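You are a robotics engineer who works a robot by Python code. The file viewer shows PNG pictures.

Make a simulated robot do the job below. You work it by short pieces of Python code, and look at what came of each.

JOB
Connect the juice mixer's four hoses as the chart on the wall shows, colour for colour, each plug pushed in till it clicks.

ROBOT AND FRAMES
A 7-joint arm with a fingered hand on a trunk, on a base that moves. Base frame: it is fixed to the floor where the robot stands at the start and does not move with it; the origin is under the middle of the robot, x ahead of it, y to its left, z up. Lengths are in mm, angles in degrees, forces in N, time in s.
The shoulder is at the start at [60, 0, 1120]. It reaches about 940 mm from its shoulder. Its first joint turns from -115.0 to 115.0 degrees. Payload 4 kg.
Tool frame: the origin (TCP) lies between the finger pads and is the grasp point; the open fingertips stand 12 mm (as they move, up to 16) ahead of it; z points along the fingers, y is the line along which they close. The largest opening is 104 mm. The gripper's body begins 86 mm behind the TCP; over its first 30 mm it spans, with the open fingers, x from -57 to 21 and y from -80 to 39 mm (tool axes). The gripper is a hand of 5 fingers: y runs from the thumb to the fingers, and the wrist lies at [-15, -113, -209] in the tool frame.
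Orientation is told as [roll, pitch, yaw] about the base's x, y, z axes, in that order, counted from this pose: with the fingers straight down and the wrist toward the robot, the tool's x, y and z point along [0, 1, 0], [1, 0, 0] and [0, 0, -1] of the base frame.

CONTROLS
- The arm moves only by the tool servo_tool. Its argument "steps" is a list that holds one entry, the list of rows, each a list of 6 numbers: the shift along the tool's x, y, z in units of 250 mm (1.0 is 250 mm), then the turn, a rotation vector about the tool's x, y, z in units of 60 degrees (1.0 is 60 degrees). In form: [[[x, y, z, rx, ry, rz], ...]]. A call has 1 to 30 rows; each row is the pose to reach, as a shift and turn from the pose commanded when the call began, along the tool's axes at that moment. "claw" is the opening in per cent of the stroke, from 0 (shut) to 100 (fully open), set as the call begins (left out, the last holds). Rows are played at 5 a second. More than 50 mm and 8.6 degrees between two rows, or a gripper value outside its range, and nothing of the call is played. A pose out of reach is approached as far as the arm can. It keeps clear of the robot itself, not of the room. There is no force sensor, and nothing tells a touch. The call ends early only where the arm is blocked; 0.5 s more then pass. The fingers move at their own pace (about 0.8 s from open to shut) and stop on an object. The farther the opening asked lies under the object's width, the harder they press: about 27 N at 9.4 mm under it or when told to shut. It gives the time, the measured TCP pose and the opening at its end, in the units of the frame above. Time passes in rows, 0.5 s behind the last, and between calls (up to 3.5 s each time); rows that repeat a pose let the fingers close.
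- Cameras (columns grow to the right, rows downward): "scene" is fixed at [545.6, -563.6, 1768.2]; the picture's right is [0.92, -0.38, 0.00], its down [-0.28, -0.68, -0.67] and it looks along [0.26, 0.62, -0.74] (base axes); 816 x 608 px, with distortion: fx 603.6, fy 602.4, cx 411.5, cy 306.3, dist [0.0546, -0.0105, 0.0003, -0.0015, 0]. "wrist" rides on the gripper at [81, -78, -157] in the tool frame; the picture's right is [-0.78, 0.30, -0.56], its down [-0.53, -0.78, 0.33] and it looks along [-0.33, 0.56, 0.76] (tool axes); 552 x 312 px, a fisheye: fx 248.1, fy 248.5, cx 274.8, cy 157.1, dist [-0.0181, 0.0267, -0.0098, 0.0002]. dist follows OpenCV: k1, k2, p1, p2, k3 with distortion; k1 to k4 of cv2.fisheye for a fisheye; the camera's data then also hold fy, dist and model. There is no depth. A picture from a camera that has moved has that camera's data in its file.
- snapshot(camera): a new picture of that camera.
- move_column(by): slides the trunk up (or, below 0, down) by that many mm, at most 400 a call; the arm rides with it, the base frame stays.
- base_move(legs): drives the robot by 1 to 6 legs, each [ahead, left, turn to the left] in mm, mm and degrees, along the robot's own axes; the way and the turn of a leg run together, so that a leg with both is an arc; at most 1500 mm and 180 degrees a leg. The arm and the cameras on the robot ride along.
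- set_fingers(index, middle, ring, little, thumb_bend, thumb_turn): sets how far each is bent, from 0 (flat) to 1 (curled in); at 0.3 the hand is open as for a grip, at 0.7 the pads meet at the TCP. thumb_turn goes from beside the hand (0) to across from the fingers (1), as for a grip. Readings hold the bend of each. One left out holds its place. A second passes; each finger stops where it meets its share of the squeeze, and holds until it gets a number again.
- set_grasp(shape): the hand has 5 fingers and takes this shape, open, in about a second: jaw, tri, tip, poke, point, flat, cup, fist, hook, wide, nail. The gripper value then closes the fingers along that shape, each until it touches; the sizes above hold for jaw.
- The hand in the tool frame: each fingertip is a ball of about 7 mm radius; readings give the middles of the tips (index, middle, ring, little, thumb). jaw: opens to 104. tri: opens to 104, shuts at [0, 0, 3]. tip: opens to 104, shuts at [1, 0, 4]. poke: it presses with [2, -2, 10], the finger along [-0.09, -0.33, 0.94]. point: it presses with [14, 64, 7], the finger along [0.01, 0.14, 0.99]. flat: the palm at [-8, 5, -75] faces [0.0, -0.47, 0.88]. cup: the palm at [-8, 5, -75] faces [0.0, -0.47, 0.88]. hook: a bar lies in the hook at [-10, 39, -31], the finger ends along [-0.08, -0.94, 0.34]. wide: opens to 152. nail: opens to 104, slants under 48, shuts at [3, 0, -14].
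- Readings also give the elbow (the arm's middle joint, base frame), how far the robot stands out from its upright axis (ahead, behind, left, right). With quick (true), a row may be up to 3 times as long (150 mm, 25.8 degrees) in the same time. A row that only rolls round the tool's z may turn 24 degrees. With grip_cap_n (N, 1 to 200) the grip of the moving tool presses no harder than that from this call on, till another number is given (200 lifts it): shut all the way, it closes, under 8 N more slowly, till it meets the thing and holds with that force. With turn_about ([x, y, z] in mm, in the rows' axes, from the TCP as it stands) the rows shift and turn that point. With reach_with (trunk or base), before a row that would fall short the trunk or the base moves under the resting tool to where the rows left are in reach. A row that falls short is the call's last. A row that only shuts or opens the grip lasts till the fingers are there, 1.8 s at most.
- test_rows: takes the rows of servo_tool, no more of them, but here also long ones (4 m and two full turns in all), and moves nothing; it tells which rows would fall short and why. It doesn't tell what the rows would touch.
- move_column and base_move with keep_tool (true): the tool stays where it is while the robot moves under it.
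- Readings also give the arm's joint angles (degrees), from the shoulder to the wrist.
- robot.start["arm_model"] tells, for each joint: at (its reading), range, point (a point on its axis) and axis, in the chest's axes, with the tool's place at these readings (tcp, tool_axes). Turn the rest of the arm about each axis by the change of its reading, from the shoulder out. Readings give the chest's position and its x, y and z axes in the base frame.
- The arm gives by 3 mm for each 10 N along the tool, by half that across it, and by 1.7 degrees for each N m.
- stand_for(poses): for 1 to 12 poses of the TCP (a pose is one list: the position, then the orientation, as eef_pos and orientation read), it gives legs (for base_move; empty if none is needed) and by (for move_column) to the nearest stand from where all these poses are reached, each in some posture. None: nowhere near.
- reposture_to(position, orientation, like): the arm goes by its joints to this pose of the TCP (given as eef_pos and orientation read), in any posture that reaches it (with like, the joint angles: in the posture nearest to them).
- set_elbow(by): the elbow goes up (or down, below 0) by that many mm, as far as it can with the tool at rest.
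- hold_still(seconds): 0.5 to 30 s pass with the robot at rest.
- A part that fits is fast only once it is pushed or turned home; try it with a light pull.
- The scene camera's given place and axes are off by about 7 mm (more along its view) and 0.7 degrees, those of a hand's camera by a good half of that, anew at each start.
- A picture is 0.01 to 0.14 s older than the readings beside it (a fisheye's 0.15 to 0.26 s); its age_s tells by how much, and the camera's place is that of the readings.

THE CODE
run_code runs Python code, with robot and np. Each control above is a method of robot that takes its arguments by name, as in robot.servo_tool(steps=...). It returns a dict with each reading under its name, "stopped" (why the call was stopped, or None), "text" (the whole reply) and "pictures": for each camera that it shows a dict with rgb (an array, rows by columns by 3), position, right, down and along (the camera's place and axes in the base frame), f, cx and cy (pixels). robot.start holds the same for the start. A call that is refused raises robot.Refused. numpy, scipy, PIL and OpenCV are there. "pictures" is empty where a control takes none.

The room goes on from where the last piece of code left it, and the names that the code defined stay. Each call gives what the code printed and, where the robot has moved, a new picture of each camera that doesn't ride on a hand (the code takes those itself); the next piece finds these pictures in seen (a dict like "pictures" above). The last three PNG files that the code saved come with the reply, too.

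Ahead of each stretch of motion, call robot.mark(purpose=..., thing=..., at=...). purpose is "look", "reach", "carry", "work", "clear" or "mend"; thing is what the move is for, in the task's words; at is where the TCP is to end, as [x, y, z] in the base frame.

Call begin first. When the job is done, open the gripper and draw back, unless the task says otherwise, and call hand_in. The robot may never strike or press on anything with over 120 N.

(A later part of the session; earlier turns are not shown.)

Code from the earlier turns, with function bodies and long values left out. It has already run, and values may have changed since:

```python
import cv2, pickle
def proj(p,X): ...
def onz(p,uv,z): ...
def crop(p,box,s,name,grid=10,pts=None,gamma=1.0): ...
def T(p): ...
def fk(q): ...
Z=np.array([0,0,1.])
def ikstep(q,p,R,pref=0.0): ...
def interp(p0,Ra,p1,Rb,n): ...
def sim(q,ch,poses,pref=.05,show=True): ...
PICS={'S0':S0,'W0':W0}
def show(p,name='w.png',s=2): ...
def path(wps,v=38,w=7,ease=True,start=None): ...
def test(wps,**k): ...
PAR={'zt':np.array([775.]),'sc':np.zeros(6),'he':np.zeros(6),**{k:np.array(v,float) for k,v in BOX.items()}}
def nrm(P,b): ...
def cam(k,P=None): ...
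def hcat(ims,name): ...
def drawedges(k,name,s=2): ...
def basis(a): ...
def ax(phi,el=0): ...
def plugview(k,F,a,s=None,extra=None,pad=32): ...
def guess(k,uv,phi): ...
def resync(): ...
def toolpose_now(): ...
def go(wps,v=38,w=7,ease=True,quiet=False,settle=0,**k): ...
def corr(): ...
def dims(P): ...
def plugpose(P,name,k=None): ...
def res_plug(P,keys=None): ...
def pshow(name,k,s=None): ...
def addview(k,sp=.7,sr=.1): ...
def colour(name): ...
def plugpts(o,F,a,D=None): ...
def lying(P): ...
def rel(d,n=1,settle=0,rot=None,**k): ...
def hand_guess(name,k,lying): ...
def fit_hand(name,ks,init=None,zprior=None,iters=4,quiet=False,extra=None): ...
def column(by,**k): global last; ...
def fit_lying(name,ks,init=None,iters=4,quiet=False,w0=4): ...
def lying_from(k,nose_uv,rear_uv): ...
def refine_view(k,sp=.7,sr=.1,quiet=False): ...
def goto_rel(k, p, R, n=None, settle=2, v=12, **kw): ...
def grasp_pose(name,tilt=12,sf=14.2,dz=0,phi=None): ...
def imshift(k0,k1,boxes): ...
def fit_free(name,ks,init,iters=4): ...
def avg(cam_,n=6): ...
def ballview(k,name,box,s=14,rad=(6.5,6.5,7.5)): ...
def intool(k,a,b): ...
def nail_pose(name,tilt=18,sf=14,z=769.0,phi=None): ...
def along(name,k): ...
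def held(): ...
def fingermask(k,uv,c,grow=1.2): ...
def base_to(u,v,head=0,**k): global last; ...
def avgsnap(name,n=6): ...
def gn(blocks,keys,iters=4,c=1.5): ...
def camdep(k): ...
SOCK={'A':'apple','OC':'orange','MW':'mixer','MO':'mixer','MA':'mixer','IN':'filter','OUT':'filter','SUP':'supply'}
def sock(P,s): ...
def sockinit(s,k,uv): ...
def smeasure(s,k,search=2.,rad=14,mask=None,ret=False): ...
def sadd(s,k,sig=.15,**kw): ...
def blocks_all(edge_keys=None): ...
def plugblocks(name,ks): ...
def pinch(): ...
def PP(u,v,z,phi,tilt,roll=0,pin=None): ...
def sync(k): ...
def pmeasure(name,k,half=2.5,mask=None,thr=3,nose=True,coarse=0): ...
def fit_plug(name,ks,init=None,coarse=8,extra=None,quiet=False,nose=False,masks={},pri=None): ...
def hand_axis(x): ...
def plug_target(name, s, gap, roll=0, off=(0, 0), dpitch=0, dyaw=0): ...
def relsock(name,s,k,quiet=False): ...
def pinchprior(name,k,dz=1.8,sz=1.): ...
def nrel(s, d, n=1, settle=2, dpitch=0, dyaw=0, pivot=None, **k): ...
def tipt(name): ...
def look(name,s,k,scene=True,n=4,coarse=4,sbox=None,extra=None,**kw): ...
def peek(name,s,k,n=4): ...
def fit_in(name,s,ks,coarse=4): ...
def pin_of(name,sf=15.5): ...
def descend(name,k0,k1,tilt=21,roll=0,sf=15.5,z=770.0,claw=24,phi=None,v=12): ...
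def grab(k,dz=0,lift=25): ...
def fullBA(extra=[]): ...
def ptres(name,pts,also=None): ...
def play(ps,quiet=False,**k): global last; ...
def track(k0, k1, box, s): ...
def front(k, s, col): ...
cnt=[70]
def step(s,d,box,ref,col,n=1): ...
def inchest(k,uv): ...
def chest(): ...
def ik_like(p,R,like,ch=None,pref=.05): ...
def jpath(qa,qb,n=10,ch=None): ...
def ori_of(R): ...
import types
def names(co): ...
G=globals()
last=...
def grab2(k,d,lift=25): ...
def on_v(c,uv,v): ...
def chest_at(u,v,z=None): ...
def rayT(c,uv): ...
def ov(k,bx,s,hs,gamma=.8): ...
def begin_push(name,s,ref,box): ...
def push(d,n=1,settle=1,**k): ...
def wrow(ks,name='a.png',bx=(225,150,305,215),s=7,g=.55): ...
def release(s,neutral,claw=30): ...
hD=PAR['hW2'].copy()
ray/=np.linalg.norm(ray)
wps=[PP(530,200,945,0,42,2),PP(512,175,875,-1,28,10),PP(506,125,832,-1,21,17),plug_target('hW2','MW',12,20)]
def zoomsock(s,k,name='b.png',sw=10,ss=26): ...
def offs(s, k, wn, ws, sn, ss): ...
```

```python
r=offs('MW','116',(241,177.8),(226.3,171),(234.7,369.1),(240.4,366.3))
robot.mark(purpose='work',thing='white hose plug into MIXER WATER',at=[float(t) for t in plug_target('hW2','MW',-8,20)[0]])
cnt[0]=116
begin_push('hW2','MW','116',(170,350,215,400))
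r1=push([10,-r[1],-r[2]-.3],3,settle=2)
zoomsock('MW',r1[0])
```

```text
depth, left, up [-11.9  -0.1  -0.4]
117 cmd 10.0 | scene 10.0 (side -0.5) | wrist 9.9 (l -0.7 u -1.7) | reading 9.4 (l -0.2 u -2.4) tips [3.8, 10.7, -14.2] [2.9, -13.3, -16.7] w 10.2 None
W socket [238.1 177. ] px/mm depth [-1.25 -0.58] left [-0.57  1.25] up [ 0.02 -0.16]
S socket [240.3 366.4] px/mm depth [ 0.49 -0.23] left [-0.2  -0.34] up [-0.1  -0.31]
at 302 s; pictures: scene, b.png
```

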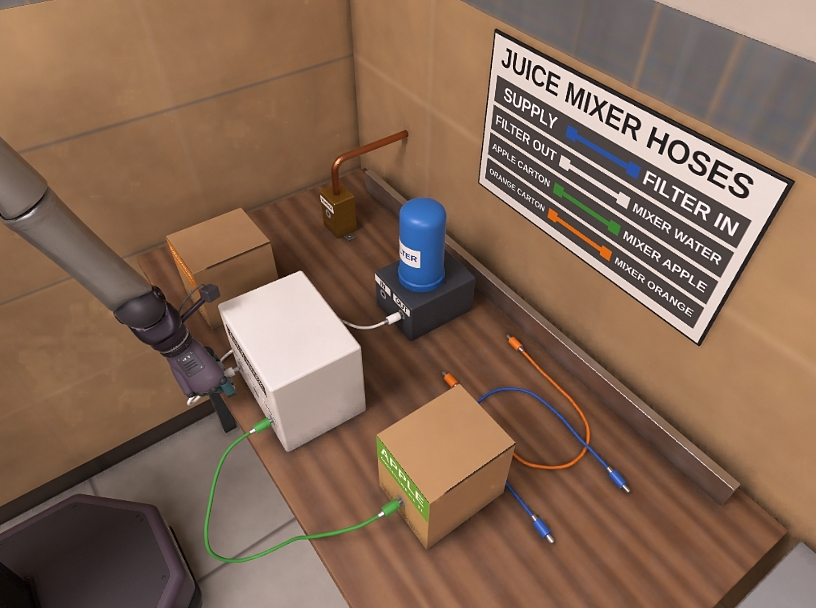

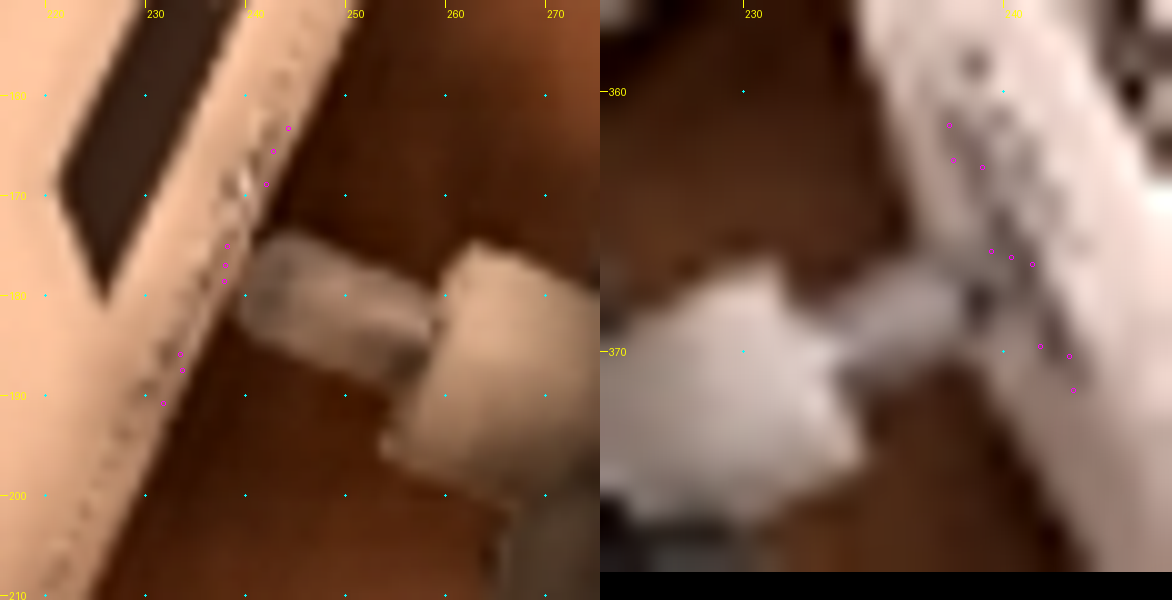

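```python
r2=push([8,0.3,0.5],2)
wrow(['117',r2[0]],bx=(230,155,300,210),s=8,g=.8)
```

```text
118 cmd 18.0 | scene 17.5 (side -0.7) | wrist 15.4 (l -1.7 u -0.3) | reading 14.7 (l -1.8 u -1.5) tips [3.8, 10.7, -14.2] [1.7, -14.3, -16.1] w 10.2 None
at 303 s; pictures: scene, a.png
```

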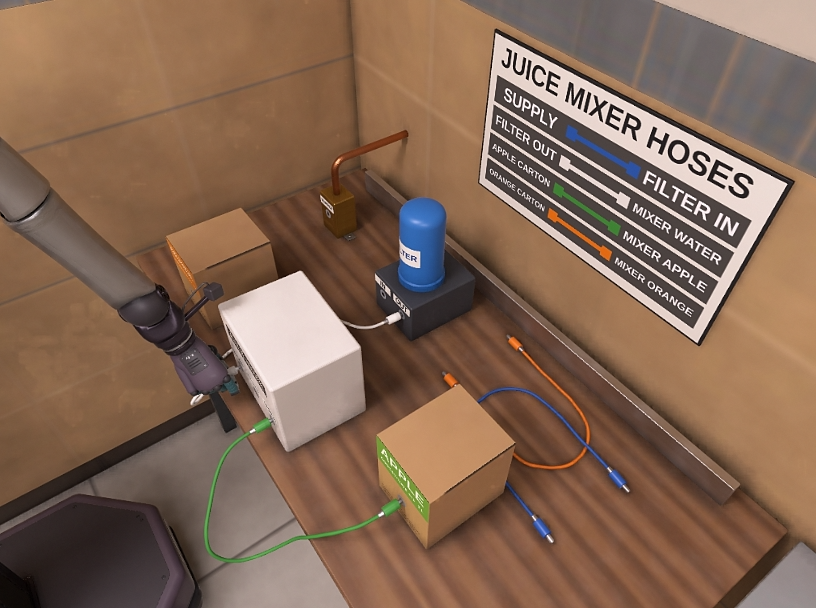

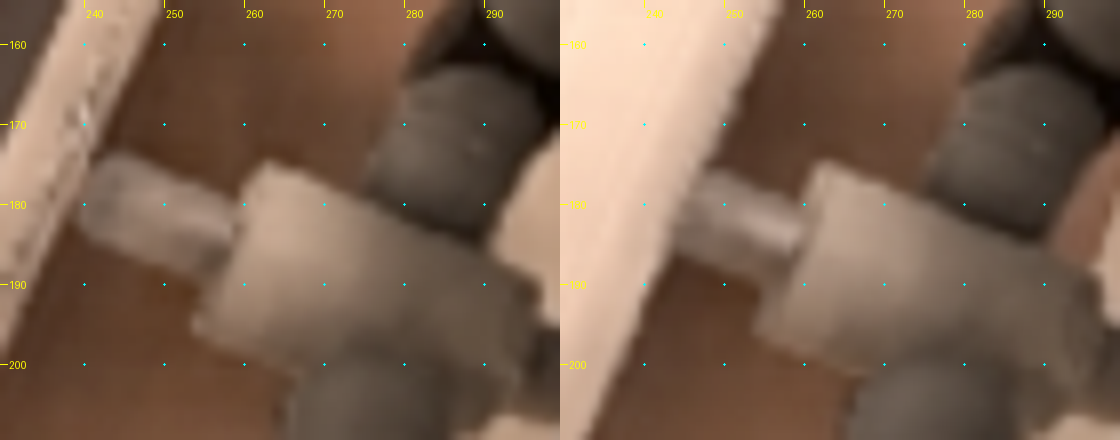

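```python
r3=push([7,0.5,0],2)
wrow(['118',r3[0]],bx=(230,155,300,210),s=8,g=.8)
hcat([crop(PICS['S'+k],(218,355,248,385),18,None,10) for k in ('117','118',r3[0])],'b.png')
```

```text
119 cmd 25.0 | scene 22.6 (side -0.2) | wrist 20.7 (l -1.4 u -0.4) | reading 19.8 (l -2.0 u -1.5) tips [3.8, 10.7, -14.2] [0.6, -12.9, -16.4] w 10.3 None
at 304 s; pictures: scene, a.png, b.png
```

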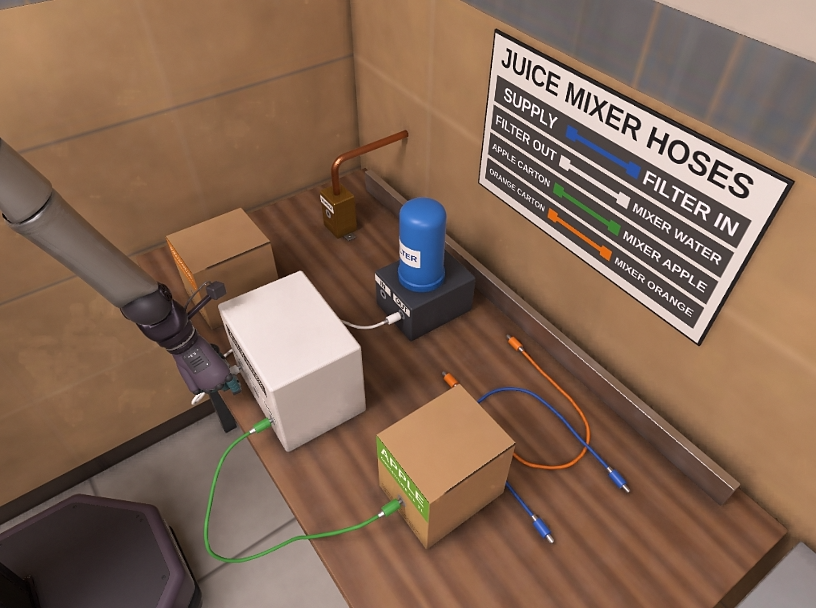

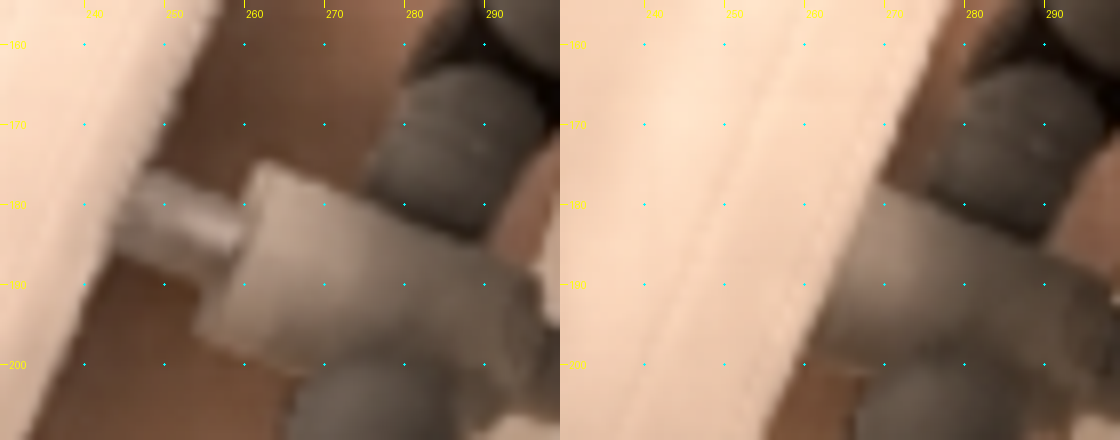

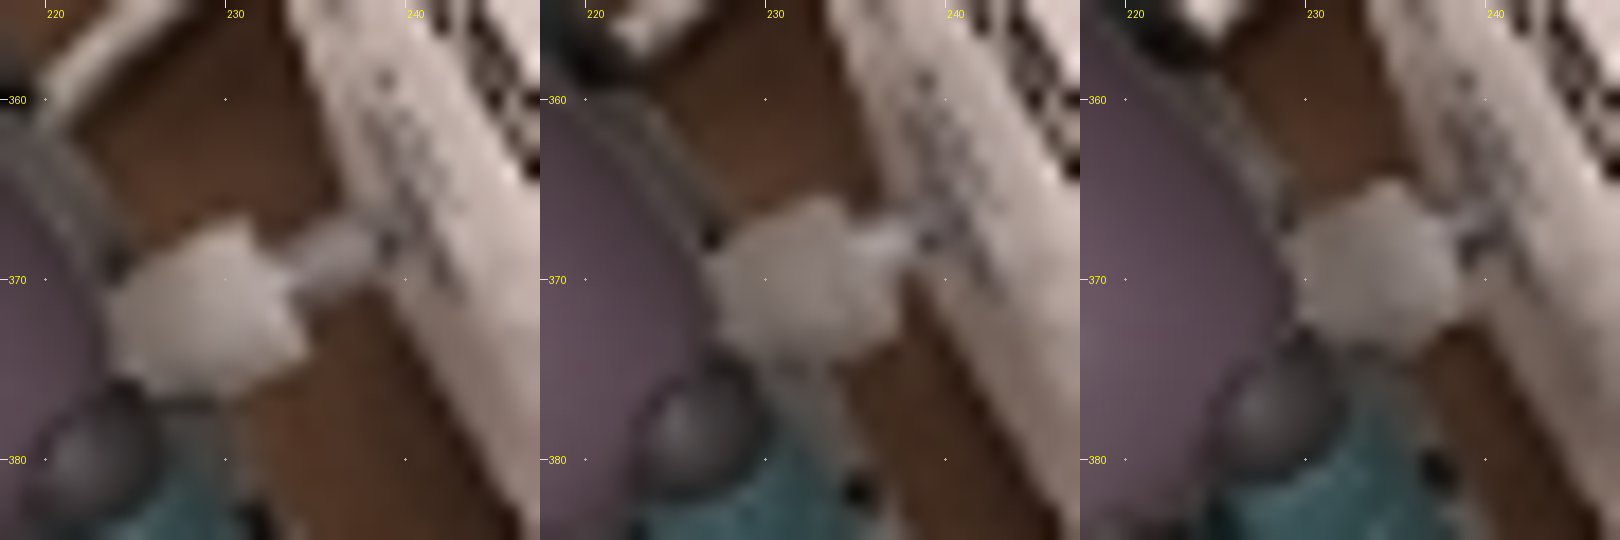

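```python
r4=push([3.5,0,0],1)
hcat([crop(PICS['S'+k],(218,355,248,385),18,None,10) for k in ('119',r4[0])],'b.png')
print([np.round(track('S117','S'+k,(226,364,236,376),'MW'),1) for k in ('118','119',r4[0])], np.round(track('S119','S'+r4[0],(231,362,238,373),'MW'),1))
```

```text
120 cmd 28.5 | scene 24.1 (side -0.2) | wrist 21.4 (l -1.4 u -1.2) | reading 20.5 (l -1.1 u -2.0) tips [3.8, 10.7, -14.2] [0.6, -12.9, -16.4] w 10.5 None
[array([5.8, 0.4]), array([9.4, 0.5]), array([9.9, 0.5])] [ 0.2 -0.1]
at 305 s; pictures: scene, b.png
```

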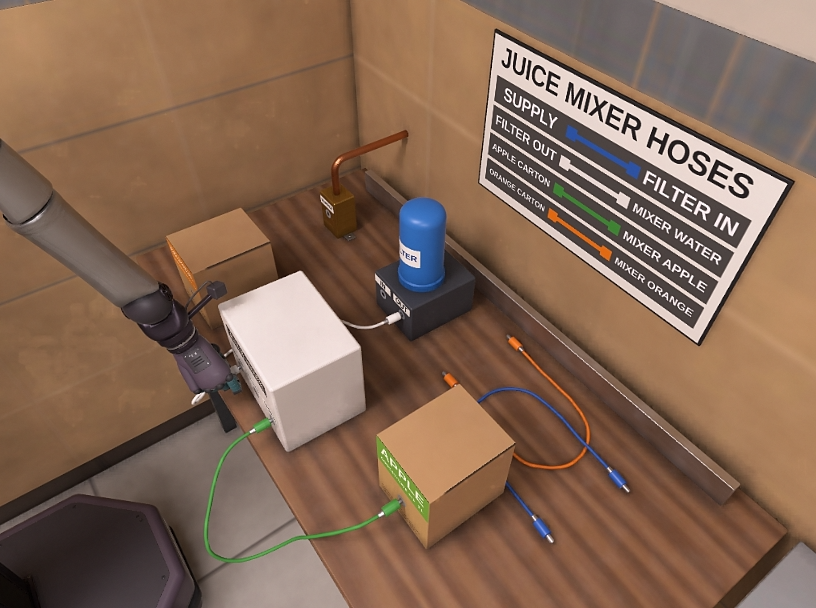

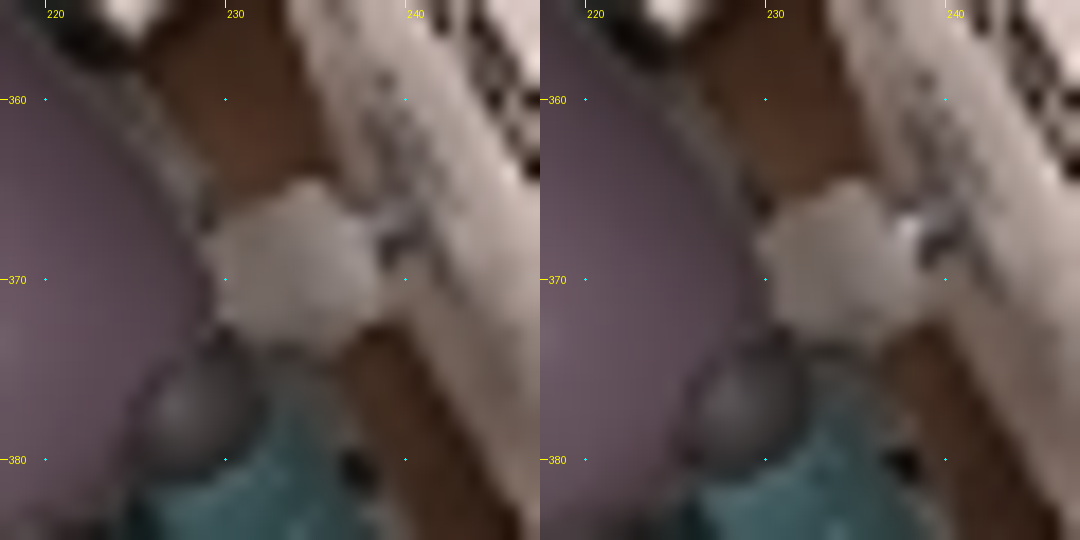

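```python
r5=push([-10.7,0,0],3)
hcat([crop(PICS['S'+k],(218,355,248,385),18,None,10) for k in ('120',r5[0])],'b.png')
print(np.round(track('S119','S'+r5[0],(231,362,238,373),'MW'),1))
```

```text
121 cmd 17.8 | scene 21.6 (side 0.5) | wrist 18.6 (l 0.8 u -0.1) | reading 17.9 (l 0.4 u -0.7) tips [3.8, 10.7, -14.2] [4.2, -13.8, -16.0] w 10.3 None
[0.5 1.1]
at 306 s; pictures: scene, b.png
```

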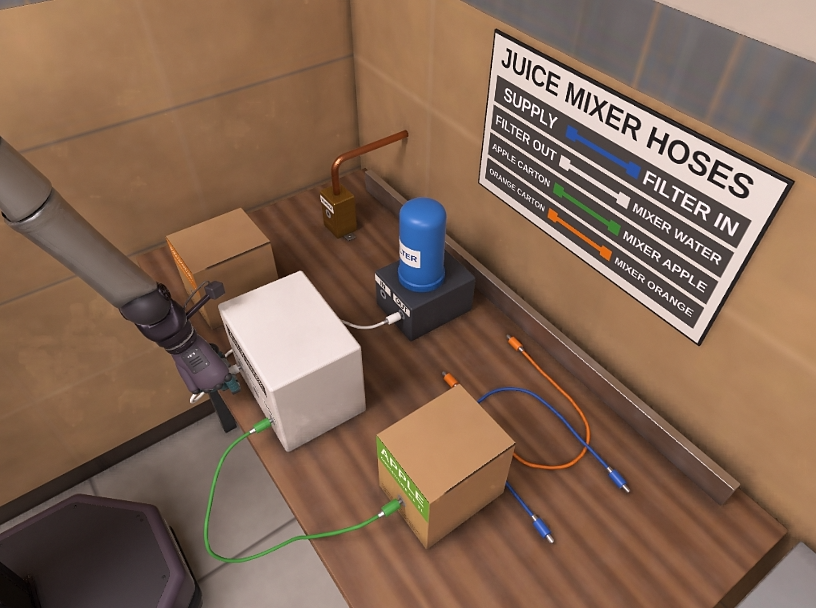

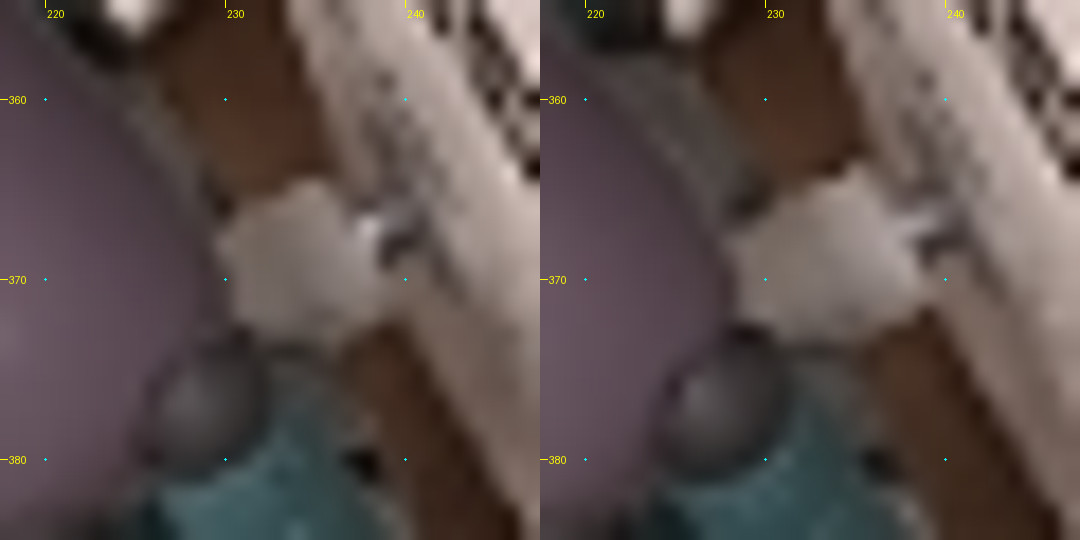

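```python
crop(PICS['W106'],(200,0,380,110),8,'a.png',20,gamma=.75)
crop(PICS['S121'],(430,320,650,560),5,'b.png',20,gamma=.8)
cw=cam('W106'); cs=cam('S121')
bl=[(345,22),(338,35),(330,50),(320,60),(300,61),(280,56),(260,47),(243,35),(237,24),(243,12),(255,3)]
print('blue w',[tuple(np.round(T(onz(cw,uv,766))[:2]).astype(int).tolist()) for uv in bl])
orw=[(275,90),(284,72),(292,58),(303,45),(311,30),(305,16),(290,6)]
print('orange w',[tuple(np.round(T(onz(cw,uv,766))[:2]).astype(int).tolist()) for uv in orw])
print('blue s',[tuple(np.round(T(onz(cs,uv,766))[:2]).astype(int).tolist()) for uv in [(480,401),(495,391),(515,388),(540,398),(565,420),(588,445),(608,468),(508,483),(532,515)]])
print('orange s',[tuple(np.round(T(onz(cs,uv,766))[:2]).astype(int).tolist()) for uv in [(523,351),(545,376),(570,400),(586,425),(586,450),(570,465),(545,467),(516,456)]])
print({k:PAR[k] for k in ('B1','B2','O1','O2') if k in PAR})
```

```text
Traceback (most recent call last):
  File "code146", line 5, in <module>
    print('blue w',[tuple(np.round(T(onz(cw,uv,766))[:2]).astype(int).tolist()) for uv in bl])
                                     ~~~^^^^^^^^^^^
  File "code2", line 39, in onz
    d=ray(p,uv); o=np.array(p['position'],float)
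TypeError: 'numpy.ndarray' object is not callable
at 306 s; pictures: a.png, b.png
```

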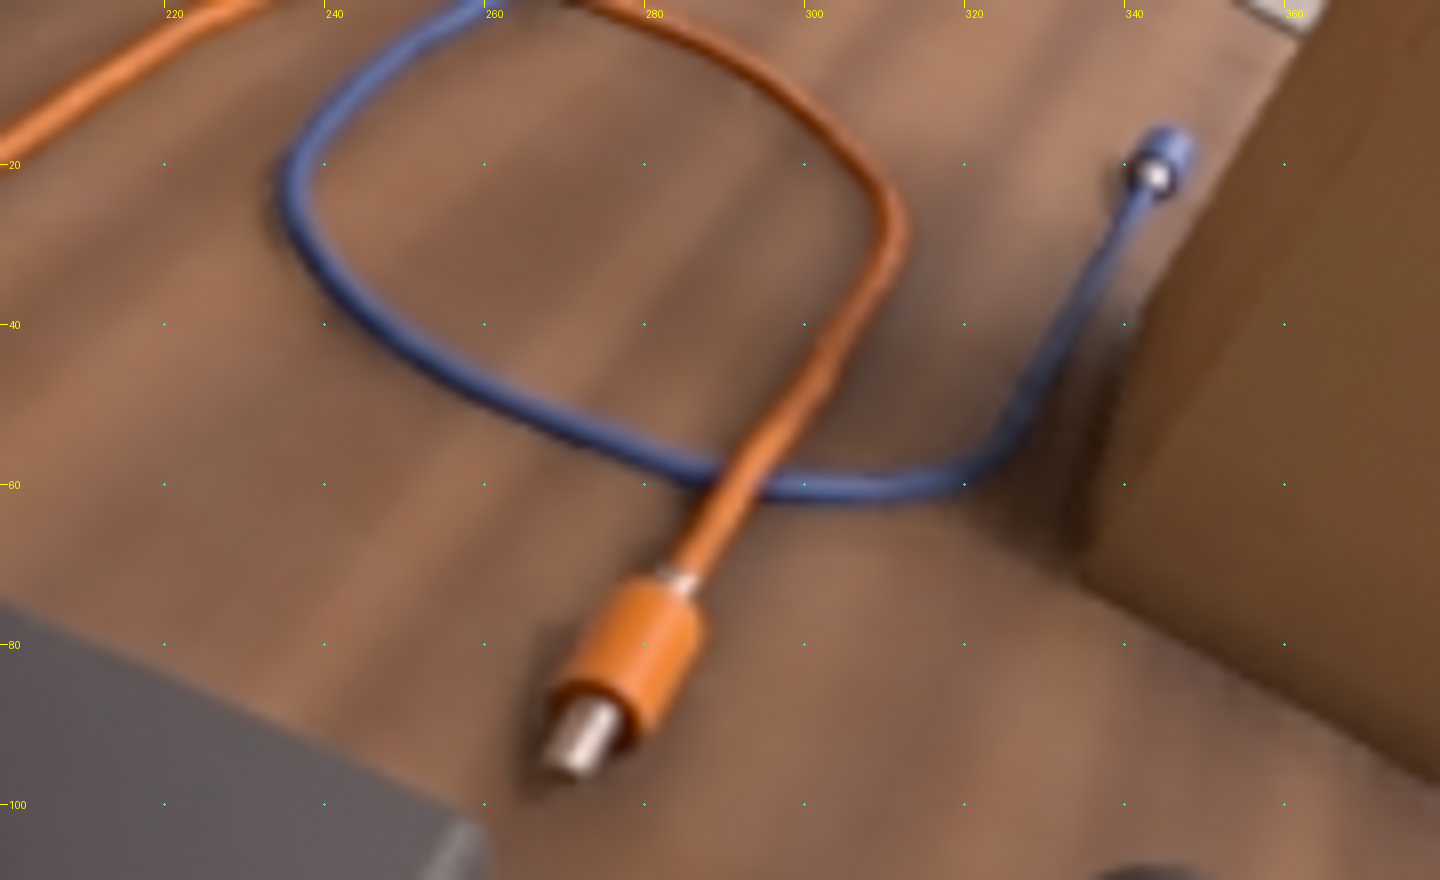

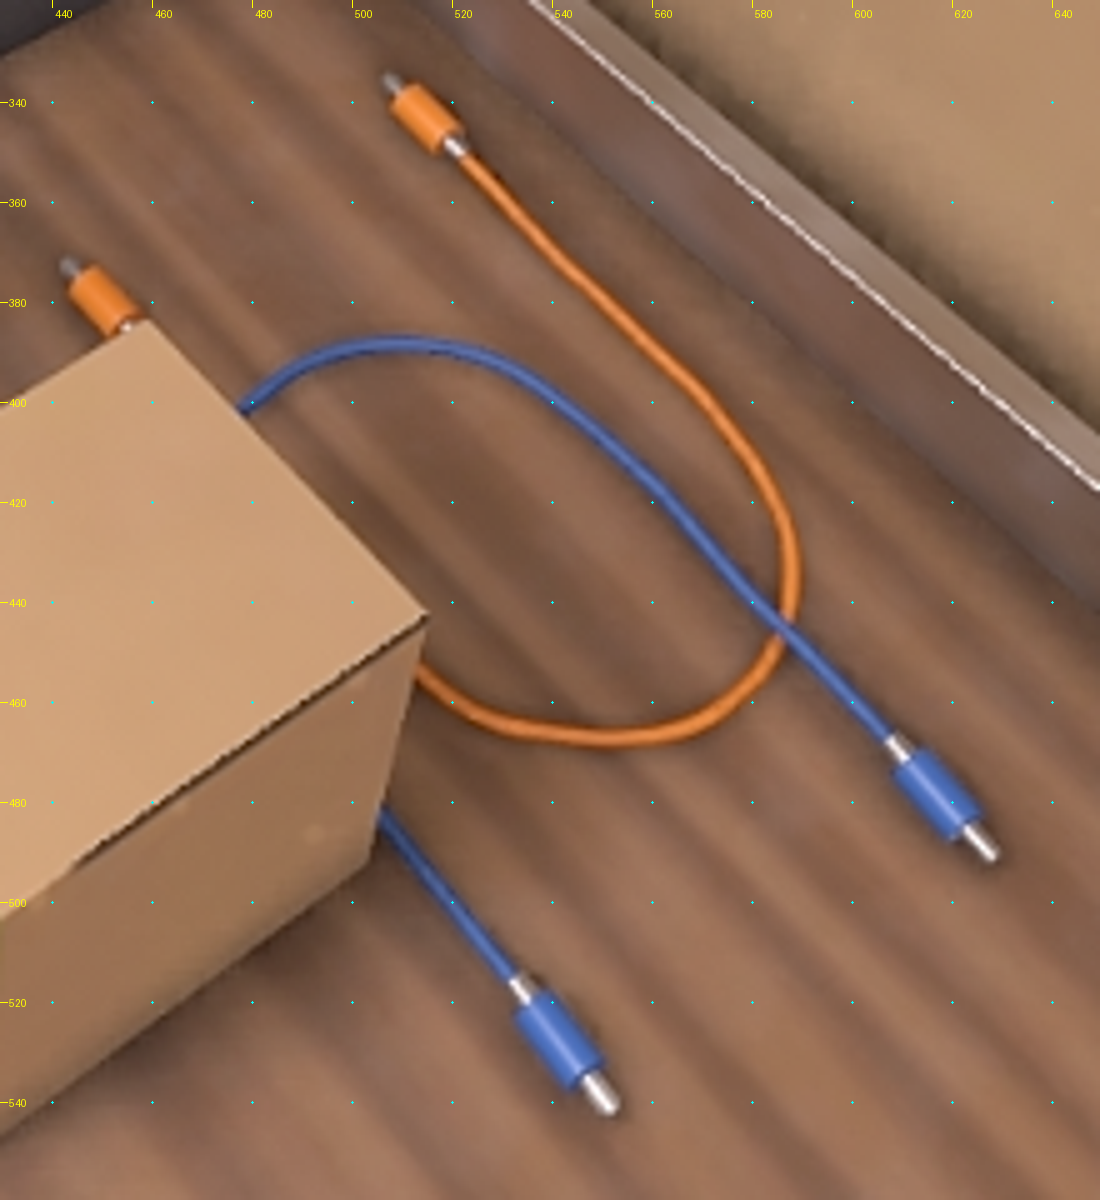

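```python
def ray(p,uv):
    K=np.array([[p['f'],0,p['cx']],[0,p.get('fy',p['f']),p['cy']],[0,0,1.]]); d=np.array(p['dist'],float); q_=np.array(uv,float).reshape(-1,1,2)
    xy=(cv2.fisheye.undistortPoints(q_,K,d) if len(d)==4 else cv2.undistortPoints(q_,K,d)).reshape(-1,2)
    D=np.c_[xy,np.ones(len(xy))]@np.array([p['right'],p['down'],p['along']],float); D/=np.linalg.norm(D,axis=1,keepdims=True)
    return D[0] if np.ndim(uv)==1 else D
cw=cam('W106'); cs=cam('S121')
for c in (cw,cs): print(proj(c,onz(c,(100,50),766)),proj(c,onz(c,(400,250),766)))
print(np.round(T(onz(cam('S111'),(373,268),771))))
import dis
bad=set()
def called(co):
    out=set()
    for ins in dis.get_instructions(co):
        if ins.opname=='LOAD_GLOBAL' and ('NULL' in ins.argrepr): out.add(ins.argval)
    for c_ in co.co_consts:
        if isinstance(c_,types.CodeType): out|=called(c_)
    return out
for n,f in list(G.items()):
    if isinstance(f,types.FunctionType) and f.__globals__ is G:
        for m in called(f.__code__):
            if m in G and not callable(G[m]) and not isinstance(G[m],types.ModuleType) and m not in ('robot',): bad.add((n,m))
print('non-callable:',bad)
f2=lambda c,pts:[tuple(np.round(T(onz(c,uv,766))[:2]).astype(int).tolist()) for uv in pts]
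print('blue',f2(cw,[(338,35),(330,50),(320,60),(300,61),(280,56),(260,47),(243,35),(237,24)]),f2(cs,[(515,388),(540,398),(565,420),(588,445),(608,468)]))
print('orange',f2(cw,[(284,72),(292,58),(303,45),(311,30)]),f2(cs,[(516,456),(545,467),(570,465),(586,450),(586,425),(570,400),(545,376),(523,351)]))
ini=lying_from('S121',(442.5,372),(455,384)); fit_plug('O1',['S121','W106'],init=ini,coarse=3)
```

```text
[100.  50.] [400. 250.]
[100.  50.] [400. 250.]
[947. 218. 771.]
non-callable: set()
blue [(837, -375), (843, -299), (853, -251), (881, -221), (912, -210), (945, -211), (980, -224), (1003, -248)] [(990, -235), (1014, -281), (1018, -345), (1014, -408), (1008, -461)]
orange [(895, -178), (894, -219), (889, -271), (889, -338)] [(889, -348), (917, -394), (957, -417), (1003, -413), (1042, -376), (1059, -318), (1060, -248), (1068, -174)]
O1 [ 894.47 -134.5   770.12   88.23    2.18] sd [0.27 0.58 0.44 1.01 1.16] rms [0.26, 0.37] n [18, 26]
at 306 s; pictures: none, as the robot has not moved
```

```python
HS={'wrist':((-15,-113,-209),42),'tube1':((-15,-88,-172),38),'tube2':((-15,-58,-138),38),'palmL':((-40,10,-95),20),'palmI':((5,10,-95),19),'thenar':((5,-55,-95),20),'heel':((-38,-35,-110),22),'index':((10,50,-45),14),'knuckle':((10,35,-80),14),'little':((-45,25,-45),13),'little2':((-45,30,-75),13),'thumb':((3,-50,-25),13),'thumb2':((6,-58,-60),17),'camera':((81,-78,-157),20)}
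OB={'apple':((656,-385,763),(825,-245,929)),'carton':((561,265,763),(730,405,929)),'mixer':((553,-102,763),(729,134,959)),'filter':((892,-12,763),(1062,127,862)),'supply':((938,370,763),(997,438,868)),'pipeV':((957,394,868),(977,414,968)),'pipeH':((957,394,948),(1175,414,968)),'ledge':((1100,-600,763),(1175,500,842)),'wallB':((1175,-2000,0),(1300,2000,3000)),'wallL':((-2000,597,0),(2000,700,3000))}
def dist_ob(X):
    out={}
    for n,(lo,hi) in OB.items():
        d=np.maximum(np.array(lo)-X,X-np.array(hi)); out[n]=np.linalg.norm(np.maximum(d,0))+min(d.max(),0)
    out['cartridge']=np.hypot(max(np.hypot(X[0]-975,X[1]-56)-47,0),max(X[2]-1065,0))
    return out
def clear(p,R,elbow=None,top=3):
    res=[]; pts=[(n,T(p+R@np.array(c_,float)),r_) for n,(c_,r_) in HS.items()]
    if elbow is not None:
        w_=pts[0][1]; pts+=[('fore%d'%i,w_+(elbow-w_)*i/5,45 if i<5 else 62) for i in range(1,6)]
    for n,X,r_ in pts:
        for m,d in dist_ob(X).items(): res.append((round(d-r_),n,m))
    return sorted(res)[:top]
def sim2(q,ch,wps,pref=.03):
    cp,cR=ch
    for i,(p,R) in enumerate(wps):
        pa,Ra,_=fk(q); worst=0; cl=[]
        for pp,RR in interp(pa,Ra,cR.T@(p-cp),cR.T@R,8):
            q,e=ikstep(q,pp,RR,pref); worst=max(worst,e); cl+=clear(cp+cR@pp,cR@RR,T(cp+cR@fk(q)[2][3]),1)
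        el=T(cp+cR@fk(q)[2][3]); print(i,'q',np.round(q),'err',round(worst,1),'elbow',np.round(el),'way',min(cl),'end',clear(p,R,el,2))
    return q
qn=np.array(last['joint angles'])
w1=[PP(525,105,880,0,19,15),PP(530,100,1010,15,19,5),PP(610,85,1035,55,19,0)]
q1=sim2(qn,chest(),w1)
cpin=pin_of('O1',15.5)
for bu,bv in ((260,-60),(280,-120)):
    ch=chest_at(bu,bv); print('base',bu,bv)
    q2=sim2(q1,ch,[PP(880,-145,900,78,19,2),PP(cpin[0],cpin[1],803,82,19,4),PP(cpin[0],cpin[1],770,82,19,4),PP(890,-170,900,70,28,0),PP(900,-230,1100,35,50,0),PP(920,-260,1300,5,66,0),PP(920,-230,1440,0,68,0)])
```

```text
0 q [  5.  34.   6. 119. 109. -27. -18.] err 0.0 elbow [ 288.  152. 1394.] way (10, 'index', 'mixer') end [(17, 'index', 'mixer'), (22, 'thumb', 'mixer')]
1 q [ 13.  15.  15. 120. 119. -36. -49.] err 0.0 elbow [ 179.  151. 1443.] way (9, 'index', 'mixer') end [(64, 'thumb', 'mixer'), (65, 'index', 'mixer')]
2 q [  42.   23.   35.  109.  128.  -15. -106.] err 0.0 elbow [ 194.   78. 1427.] way (63, 'thumb', 'mixer') end [(73, 'thumb', 'mixer'), (76, 'little', 'mixer')]
base 260 -60
0 q [  54.   58.   51.   98.  106.  -15. -125.] err 0.0 elbow [ 496. -297. 1291.] way (41, 'heel', 'apple') end [(41, 'heel', 'apple'), (51, 'palmL', 'apple')]
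1 q [  52.   74.   50.   88.   99.  -16. -131.] err 0.0 elbow [ 527. -324. 1201.] way (7, 'tube1', 'apple') end [(7, 'tube1', 'apple'), (9, 'tube2', 'apple')]
2 q [  50.   77.   47.   86.   95.  -12. -127.] err 0.0 elbow [ 540. -319. 1185.] way (-2, 'wrist', 'apple') end [(-2, 'wrist', 'apple'), (0, 'tube1', 'apple')]
3 q [  57.   60.   49.   97.   94.   -7. -106.] err 0.0 elbow [ 485. -312. 1282.] way (-2, 'heel', 'apple') end [(16, 'heel', 'apple'), (34, 'palmL', 'apple')]
4 q [ 72.  41.  65. 104.  68. -17. -37.] err 0.2 elbow [ 394. -277. 1368.] way (35, 'heel', 'apple') end [(148, 'little', 'apple'), (163, 'little2', 'apple')]
5 q [ 60.  21.  58.  91.  89. -34. -23.] err 0.0 elbow [ 383. -165. 1433.] way (170, 'little', 'apple') end [(256, 'thumb', 'wallB'), (261, 'index', 'wallB')]
6 q [ 48.  17.  54.  71. 109. -49. -43.] err 0.0 elbow [ 388. -133. 1440.] way (252, 'thumb', 'wallB') end [(252, 'thumb', 'wallB'), (267, 'index', 'wallB')]
base 280 -120
0 q [ 24.  42.  16. 105.  98.   6. -93.] err 0.1 elbow [ 554. -212. 1366.] way (41, 'heel', 'apple') end [(41, 'heel', 'apple'), (51, 'palmL', 'apple')]
1 q [  12.   56.   -1.   96.  108.   19. -101.] err 0.0 elbow [ 626. -178. 1299.] way (7, 'tube1', 'apple') end [(7, 'tube1', 'apple'), (9, 'tube2', 'apple')]
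2 q [   7.   61.   -8.   94.  115.   24. -103.] err 0.0 elbow [ 647. -153. 1272.] way (-2, 'wrist', 'apple') end [(-2, 'wrist', 'apple'), (0, 'tube1', 'apple')]
3 q [  7.  43. -11. 105. 115.  27. -91.] err 0.0 elbow [ 579. -148. 1359.] way (-2, 'heel', 'apple') end [(16, 'heel', 'apple'), (34, 'palmL', 'apple')]
4 q [  1.  19. -19. 111. 130.  15. -67.] err 0.0 elbow [ 457. -120. 1435.] way (35, 'heel', 'apple') end [(148, 'little', 'apple'), (163, 'little2', 'apple')]
5 q [-52.  19. -73.  97. 145. -13. -48.] err 0.0 elbow [ 412.  -26. 1435.] way (170, 'little', 'apple') end [(256, 'thumb', 'wallB'), (261, 'index', 'wallB')]
6 q [-40.  10. -47.  75. 136. -41. -49.] err 0.0 elbow [ 388.  -79. 1450.] way (252, 'thumb', 'wallB') end [(252, 'thumb', 'wallB'), (267, 'index', 'wallB')]
at 306 s; pictures: none, as the robot has not moved
```

```python
for phi in (88,80,74):
    for tl in (12,16,19):
        print(phi,tl,[clear(*PP(cpin[0],cpin[1],769,phi,tl,ro),top=1)[0] for ro in (0,3,6)])
```

```text
88 12 [(7, 'wrist', 'apple'), (10, 'tube1', 'apple'), (10, 'tube1', 'apple')]
88 16 [(-6, 'wrist', 'apple'), (-2, 'wrist', 'apple'), (-1, 'tube1', 'apple')]
88 19 [(-16, 'wrist', 'apple'), (-12, 'wrist', 'apple'), (-8, 'tube1', 'apple')]
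80 12 [(22, 'wrist', 'apple'), (22, 'tube1', 'apple'), (20, 'tube1', 'apple')]
80 16 [(8, 'wrist', 'apple'), (10, 'wrist', 'apple'), (10, 'tube1', 'apple')]
80 19 [(-2, 'wrist', 'apple'), (0, 'wrist', 'apple'), (2, 'wrist', 'apple')]
74 12 [(29, 'heel', 'apple'), (30, 'heel', 'apple'), (29, 'tube1', 'apple')]
74 16 [(20, 'wrist', 'apple'), (20, 'wrist', 'apple'), (19, 'tube1', 'apple')]
74 19 [(10, 'wrist', 'apple'), (10, 'wrist', 'apple'), (11, 'wrist', 'apple')]
at 306 s; pictures: none, as the robot has not moved
```

```python
robot.mark(purpose='clear',thing='white hose plug in MIXER WATER',at=[float(t) for t in PP(515,105,900,0,19,12)[0]])
p,R,ps=release('MW',2.5)
ps+=path([PP(515,105,900,0,19,12)],v=25,w=5,start=ps[-1])
play(ps,claw=28)
avgsnap('122',3)
hcat([crop(PICS['W122'],(150,120,350,290),4,None,20,gamma=.8),crop(PICS['S122'],(180,320,280,440),6,None,20)],'a.png')
qn=np.array(last['joint angles']); cp_,cR_=chest(); ch=chest_at(270,-70,cp_[2]+130)
w2=[PP(850,-140,960,45,17,4),PP(885,-146,870,74,15,0),PP(cpin[0],cpin[1],803,76,15,0),PP(cpin[0],cpin[1],770,76,15,0),PP(890,-165,900,68,26,0),PP(900,-220,1100,35,50,0),PP(920,-250,1300,5,66,0),PP(920,-230,1440,0,68,0)]
for pf in (.03,.12): sim2(qn,ch,w2,pf)
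```

```text
t 309.0 TCP(T) [516.19 104.54 885.4 ] ori [18.7, 11.9, -76.9] w 30.3 stopped None 
 q [0.7, 30.5, 2.1, 121.1, 112.7, -29.6, -20.3] elbow [ 266.95  166.46 1407.6 ] base [ 30.32 168.04] 13.3 chest z 1104.6
 err(T) [-1.04 -2.88 -0.33] rot [-0.1   0.29 -0.19] tips [2.5, 22.0, -13.5] [1.8, -21.9, -15.3]
0 q [ 11.  48.   4. 108.  40. -16.  -0.] err 0.0 elbow [ 586. -117. 1469.] way (52, 'little', 'apple') end [(52, 'little', 'apple'), (69, 'little2', 'apple')]
1 q [ 30.  68.  20.  94.  -4. -16.  -3.] err 0.0 elbow [ 611. -231. 1367.] way (31, 'heel', 'apple') end [(31, 'heel', 'apple'), (45, 'palmL', 'apple')]
2 q [ 30.  79.  20.  85. -12. -16.  -1.] err 0.0 elbow [ 627. -242. 1302.] way (23, 'tube2', 'apple') end [(23, 'tube2', 'apple'), (24, 'heel', 'apple')]
3 q [ 29.  84.  19.  81. -15. -17.   2.] err 0.0 elbow [ 634. -239. 1273.] way (20, 'wrist', 'apple') end [(20, 'wrist', 'apple'), (22, 'tube1', 'apple')]
4 q [ 42.  68.  28.  95. -17. -14.  10.] err 0.0 elbow [ 575. -284. 1364.] way (6, 'heel', 'apple') end [(22, 'heel', 'apple'), (34, 'palmL', 'apple')]
5 q [ 51.  45.  36. 110.   4. -25.  32.] err 0.0 elbow [ 486. -261. 1483.] way (40, 'heel', 'apple') end [(148, 'little', 'apple'), (163, 'little2', 'apple')]
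6 q [ 26.  20.  16. 105.  58. -29.  23.] err 0.0 elbow [ 440. -121. 1563.] way (170, 'little', 'apple') end [(256, 'thumb', 'wallB'), (261, 'index', 'wallB')]
7 q [ 16.  11.  11.  93.  99. -33. -16.] err 0.0 elbow [ 394.  -87. 1578.] way (252, 'thumb', 'wallB') end [(252, 'thumb', 'wallB'), (267, 'index', 'wallB')]
0 q [  8.  48.   1. 108.  37. -15.   5.] err 0.0 elbow [ 588. -106. 1469.] way (52, 'little', 'apple') end [(52, 'little', 'apple'), (69, 'little2', 'apple')]
1 q [ 27.  67.  16.  94. -11. -16.   7.] err 0.0 elbow [ 618. -215. 1372.] way (31, 'heel', 'apple') end [(31, 'heel', 'apple'), (45, 'palmL', 'apple')]
2 q [ 27.  78.  16.  85. -19. -17.  10.] err 0.0 elbow [ 635. -225. 1308.] way (23, 'tube2', 'apple') end [(23, 'tube2', 'apple'), (24, 'heel', 'apple')]
3 q [ 26.  83.  14.  81. -21. -18.  12.] err 0.0 elbow [ 643. -221. 1279.] way (20, 'wrist', 'apple') end [(20, 'wrist', 'apple'), (22, 'tube1', 'apple')]
4 q [ 39.  67.  25.  95. -23. -15.  19.] err 0.0 elbow [ 581. -272. 1370.] way (6, 'heel', 'apple') end [(22, 'heel', 'apple'), (34, 'palmL', 'apple')]
5 q [ 46.  43.  30. 110.  -3. -25.  42.] err 0.0 elbow [ 496. -239. 1492.] way (40, 'heel', 'apple') end [(148, 'little', 'apple'), (163, 'little2', 'apple')]
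6 q [  8.  20.  -5. 105.  56. -24.  31.] err 0.0 elbow [ 448.  -84. 1564.] way (170, 'little', 'apple') end [(256, 'thumb', 'wallB'), (261, 'index', 'wallB')]
7 q [  3.  11.  -5.  93. 102. -30. -16.] err 0.0 elbow [ 396.  -71. 1579.] way (252, 'thumb', 'wallB') end [(252, 'thumb', 'wallB'), (267, 'index', 'wallB')]
at 309 s; pictures: scene, a.png
```

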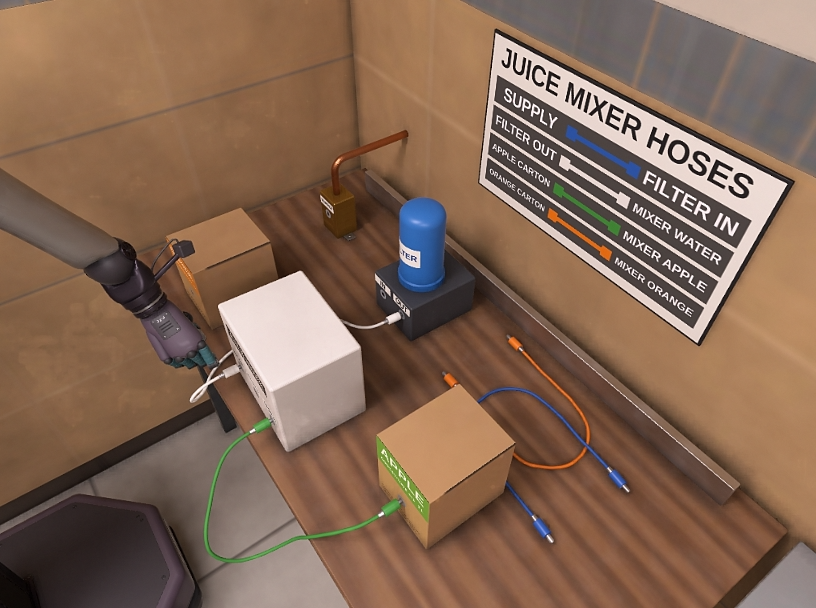

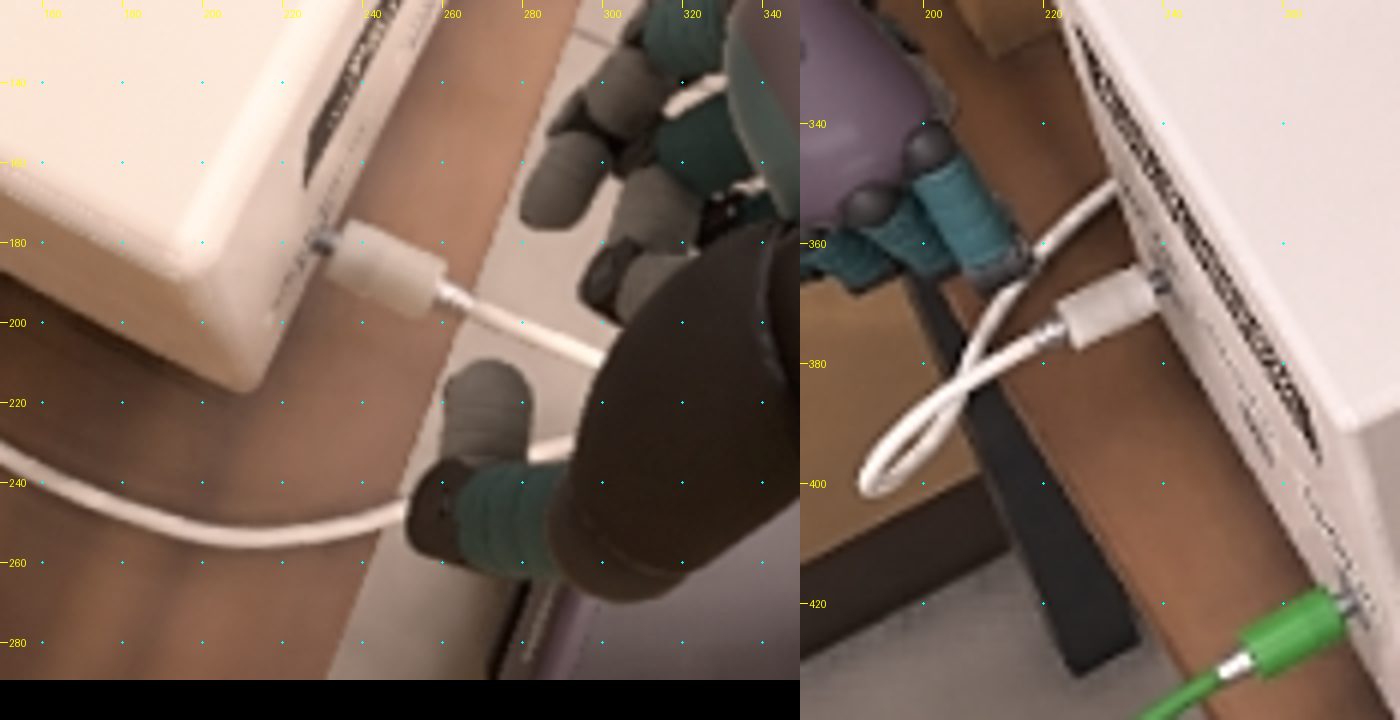

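```python
robot.mark(purpose='reach',thing='orange hose plug',at=[float(t) for t in PP(cpin[0],cpin[1],770,76,15)[0]])
column(130); resync()
base_to(268,-70,0); resync()
avgsnap('123',2); refine_view('W123'); sync('W123')
w2=[PP(850,-135,965,45,17,4),PP(885,-140,875,73,15,0),PP(cpin[0],cpin[1]-1,806,76,15,0)]
sim2(np.array(last['joint angles']),chest(),w2,.1); test(w2)
show(PICS['W123'],'w.png',2)
```

```text
t 310.9 TCP(T) [ 517.36  106.01 1015.7 ] ori [18.6, 11.9, -76.9] w 30.3 stopped None 
 q [-0.6, 30.3, 0.6, 121.0, 114.1, -29.1, -21.4] elbow [ 268.28  170.36 1535.9 ] base [ 30.32 168.04] 13.3 chest z 1232.3
t 313.5 TCP(T) [ 758.31 -135.04 1015.2 ] ori [18.7, 12.0, -76.9] w 30.3 stopped None 
 q [-0.5, 30.1, 0.8, 121.0, 114.3, -29.2, -21.8] elbow [ 505.15  -65.41 1536.7 ] base [270.22 -70.5 ] 13.3 chest z 1231.4
W123 d [-0.94  0.91  2.49 -0.07  0.01 -0.01] 48 0.14
0 q [  8.  46.   1. 109.  40. -15.   2.] err 0.0 elbow [ 584. -103. 1473.] way (59, 'little', 'apple') end [(59, 'little', 'apple'), (74, 'thumb', 'mixer')]
1 q [ 26.  65.  15.  96.  -8. -17.   6.] err 0.0 elbow [ 619. -207. 1378.] way (39, 'heel', 'apple') end [(39, 'heel', 'apple'), (48, 'palmL', 'apple')]
2 q [ 28.  77.  16.  86. -18. -17.   9.] err 0.0 elbow [ 635. -228. 1311.] way (22, 'tube2', 'apple') end [(22, 'tube2', 'apple'), (23, 'heel', 'apple')]
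14 rows: every row is in reach
fingertips at the last pose, as now bent (base frame): [[928.0, 58.0, 804.0], [902.0, 39.0, 833.0], [899.0, 21.0, 837.0], [898.0, 9.0, 840.0], [884.0, 58.0, 805.0]]
at 313 s; pictures: scene, w.png
```

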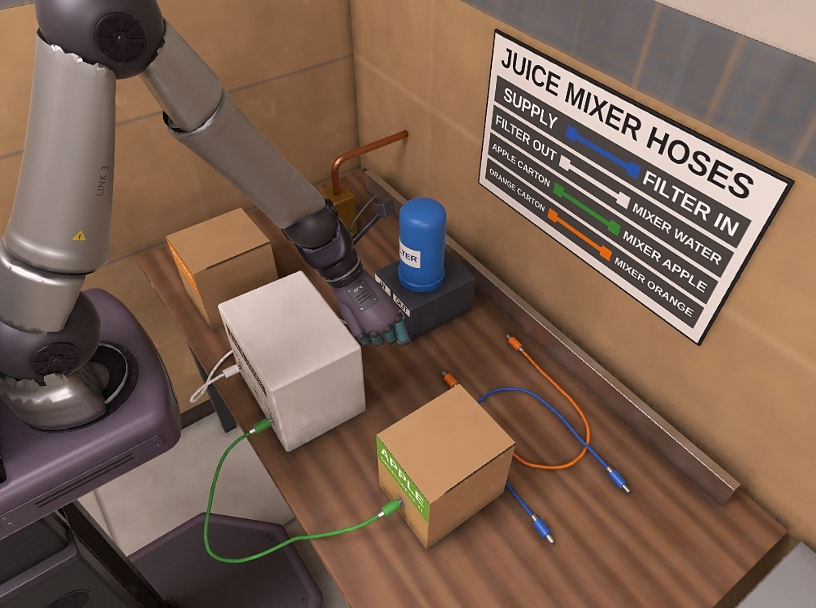

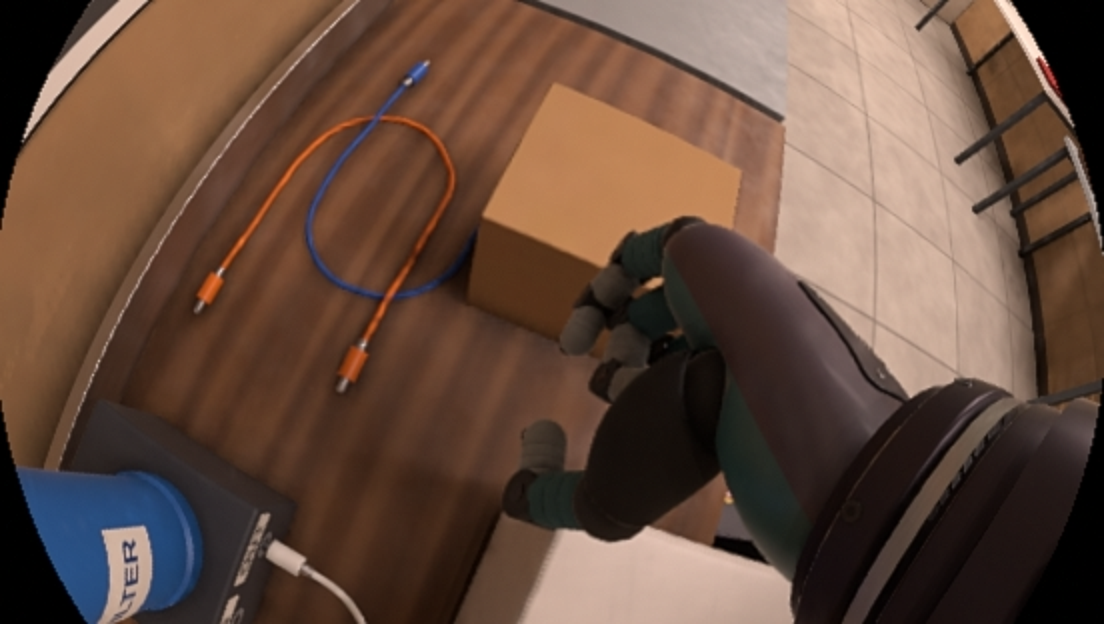

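```python
fit_plug('O1',['W123','W106','S123'],coarse=2); cpin=pin_of('O1',15.5)
w2[-1]=PP(cpin[0],cpin[1]-1,806,76,15,0)
go(w2,v=28,w=6,settle=2,claw=27)
avgsnap('124',3); refine_view('W124'); fit_plug('O1',['W124']); along('O1','W124')
c=cam('W124'); F,a=plugpose(PAR,'O1','W124'); uv=proj(c,plugpts(c['position'],F,a,dims(PAR))[0])
hcat([crop(c,(212,170,312,245),7,None,10,uv,gamma=.7),crop(PICS['S124'],(360,290,500,420),4,None,20,gamma=.8)],'a.png'); show(PICS['W124'],'w.png',2)
```

```text
O1 [ 894.45 -134.1   770.14   88.48    1.62] sd [0.24 0.3  0.43 0.85 1.05] rms [0.13, 0.39, 0.35] n [30, 26, 19]
t 318.1 TCP(T) [ 897.6  -150.52  791.7 ] ori [14.6, 0.1, -0.6] w 29.2 stopped None 
 q [33.3, 78.7, 23.7, 86.0, -3.2, -16.0, -12.8] elbow [ 617.29 -260.68 1302.4 ] base [270.4  -70.64] 13.3 chest z 1232.3
 err(T) [ 2.68 -0.96  0.28] rot [-0.36  0.19  0.05] tips [2.5, 22.0, -13.5] [1.8, -21.9, -15.3]
W124 d [-0.3   0.56  0.   -0.   -0.    0.04] 7 0.1
O1 [ 895.01 -133.87  771.3    89.56    0.02] sd [0.25 0.23 0.4  0.98 0.99] rms [0.22] n [23]
tips rel. plug front (along, left, up): index,thumb [[-22.6, -23.2, 34.1], [-13.4, 19.8, 35.8]] z [805.4 807.1]
at 318 s; pictures: scene, a.png, w.png
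```

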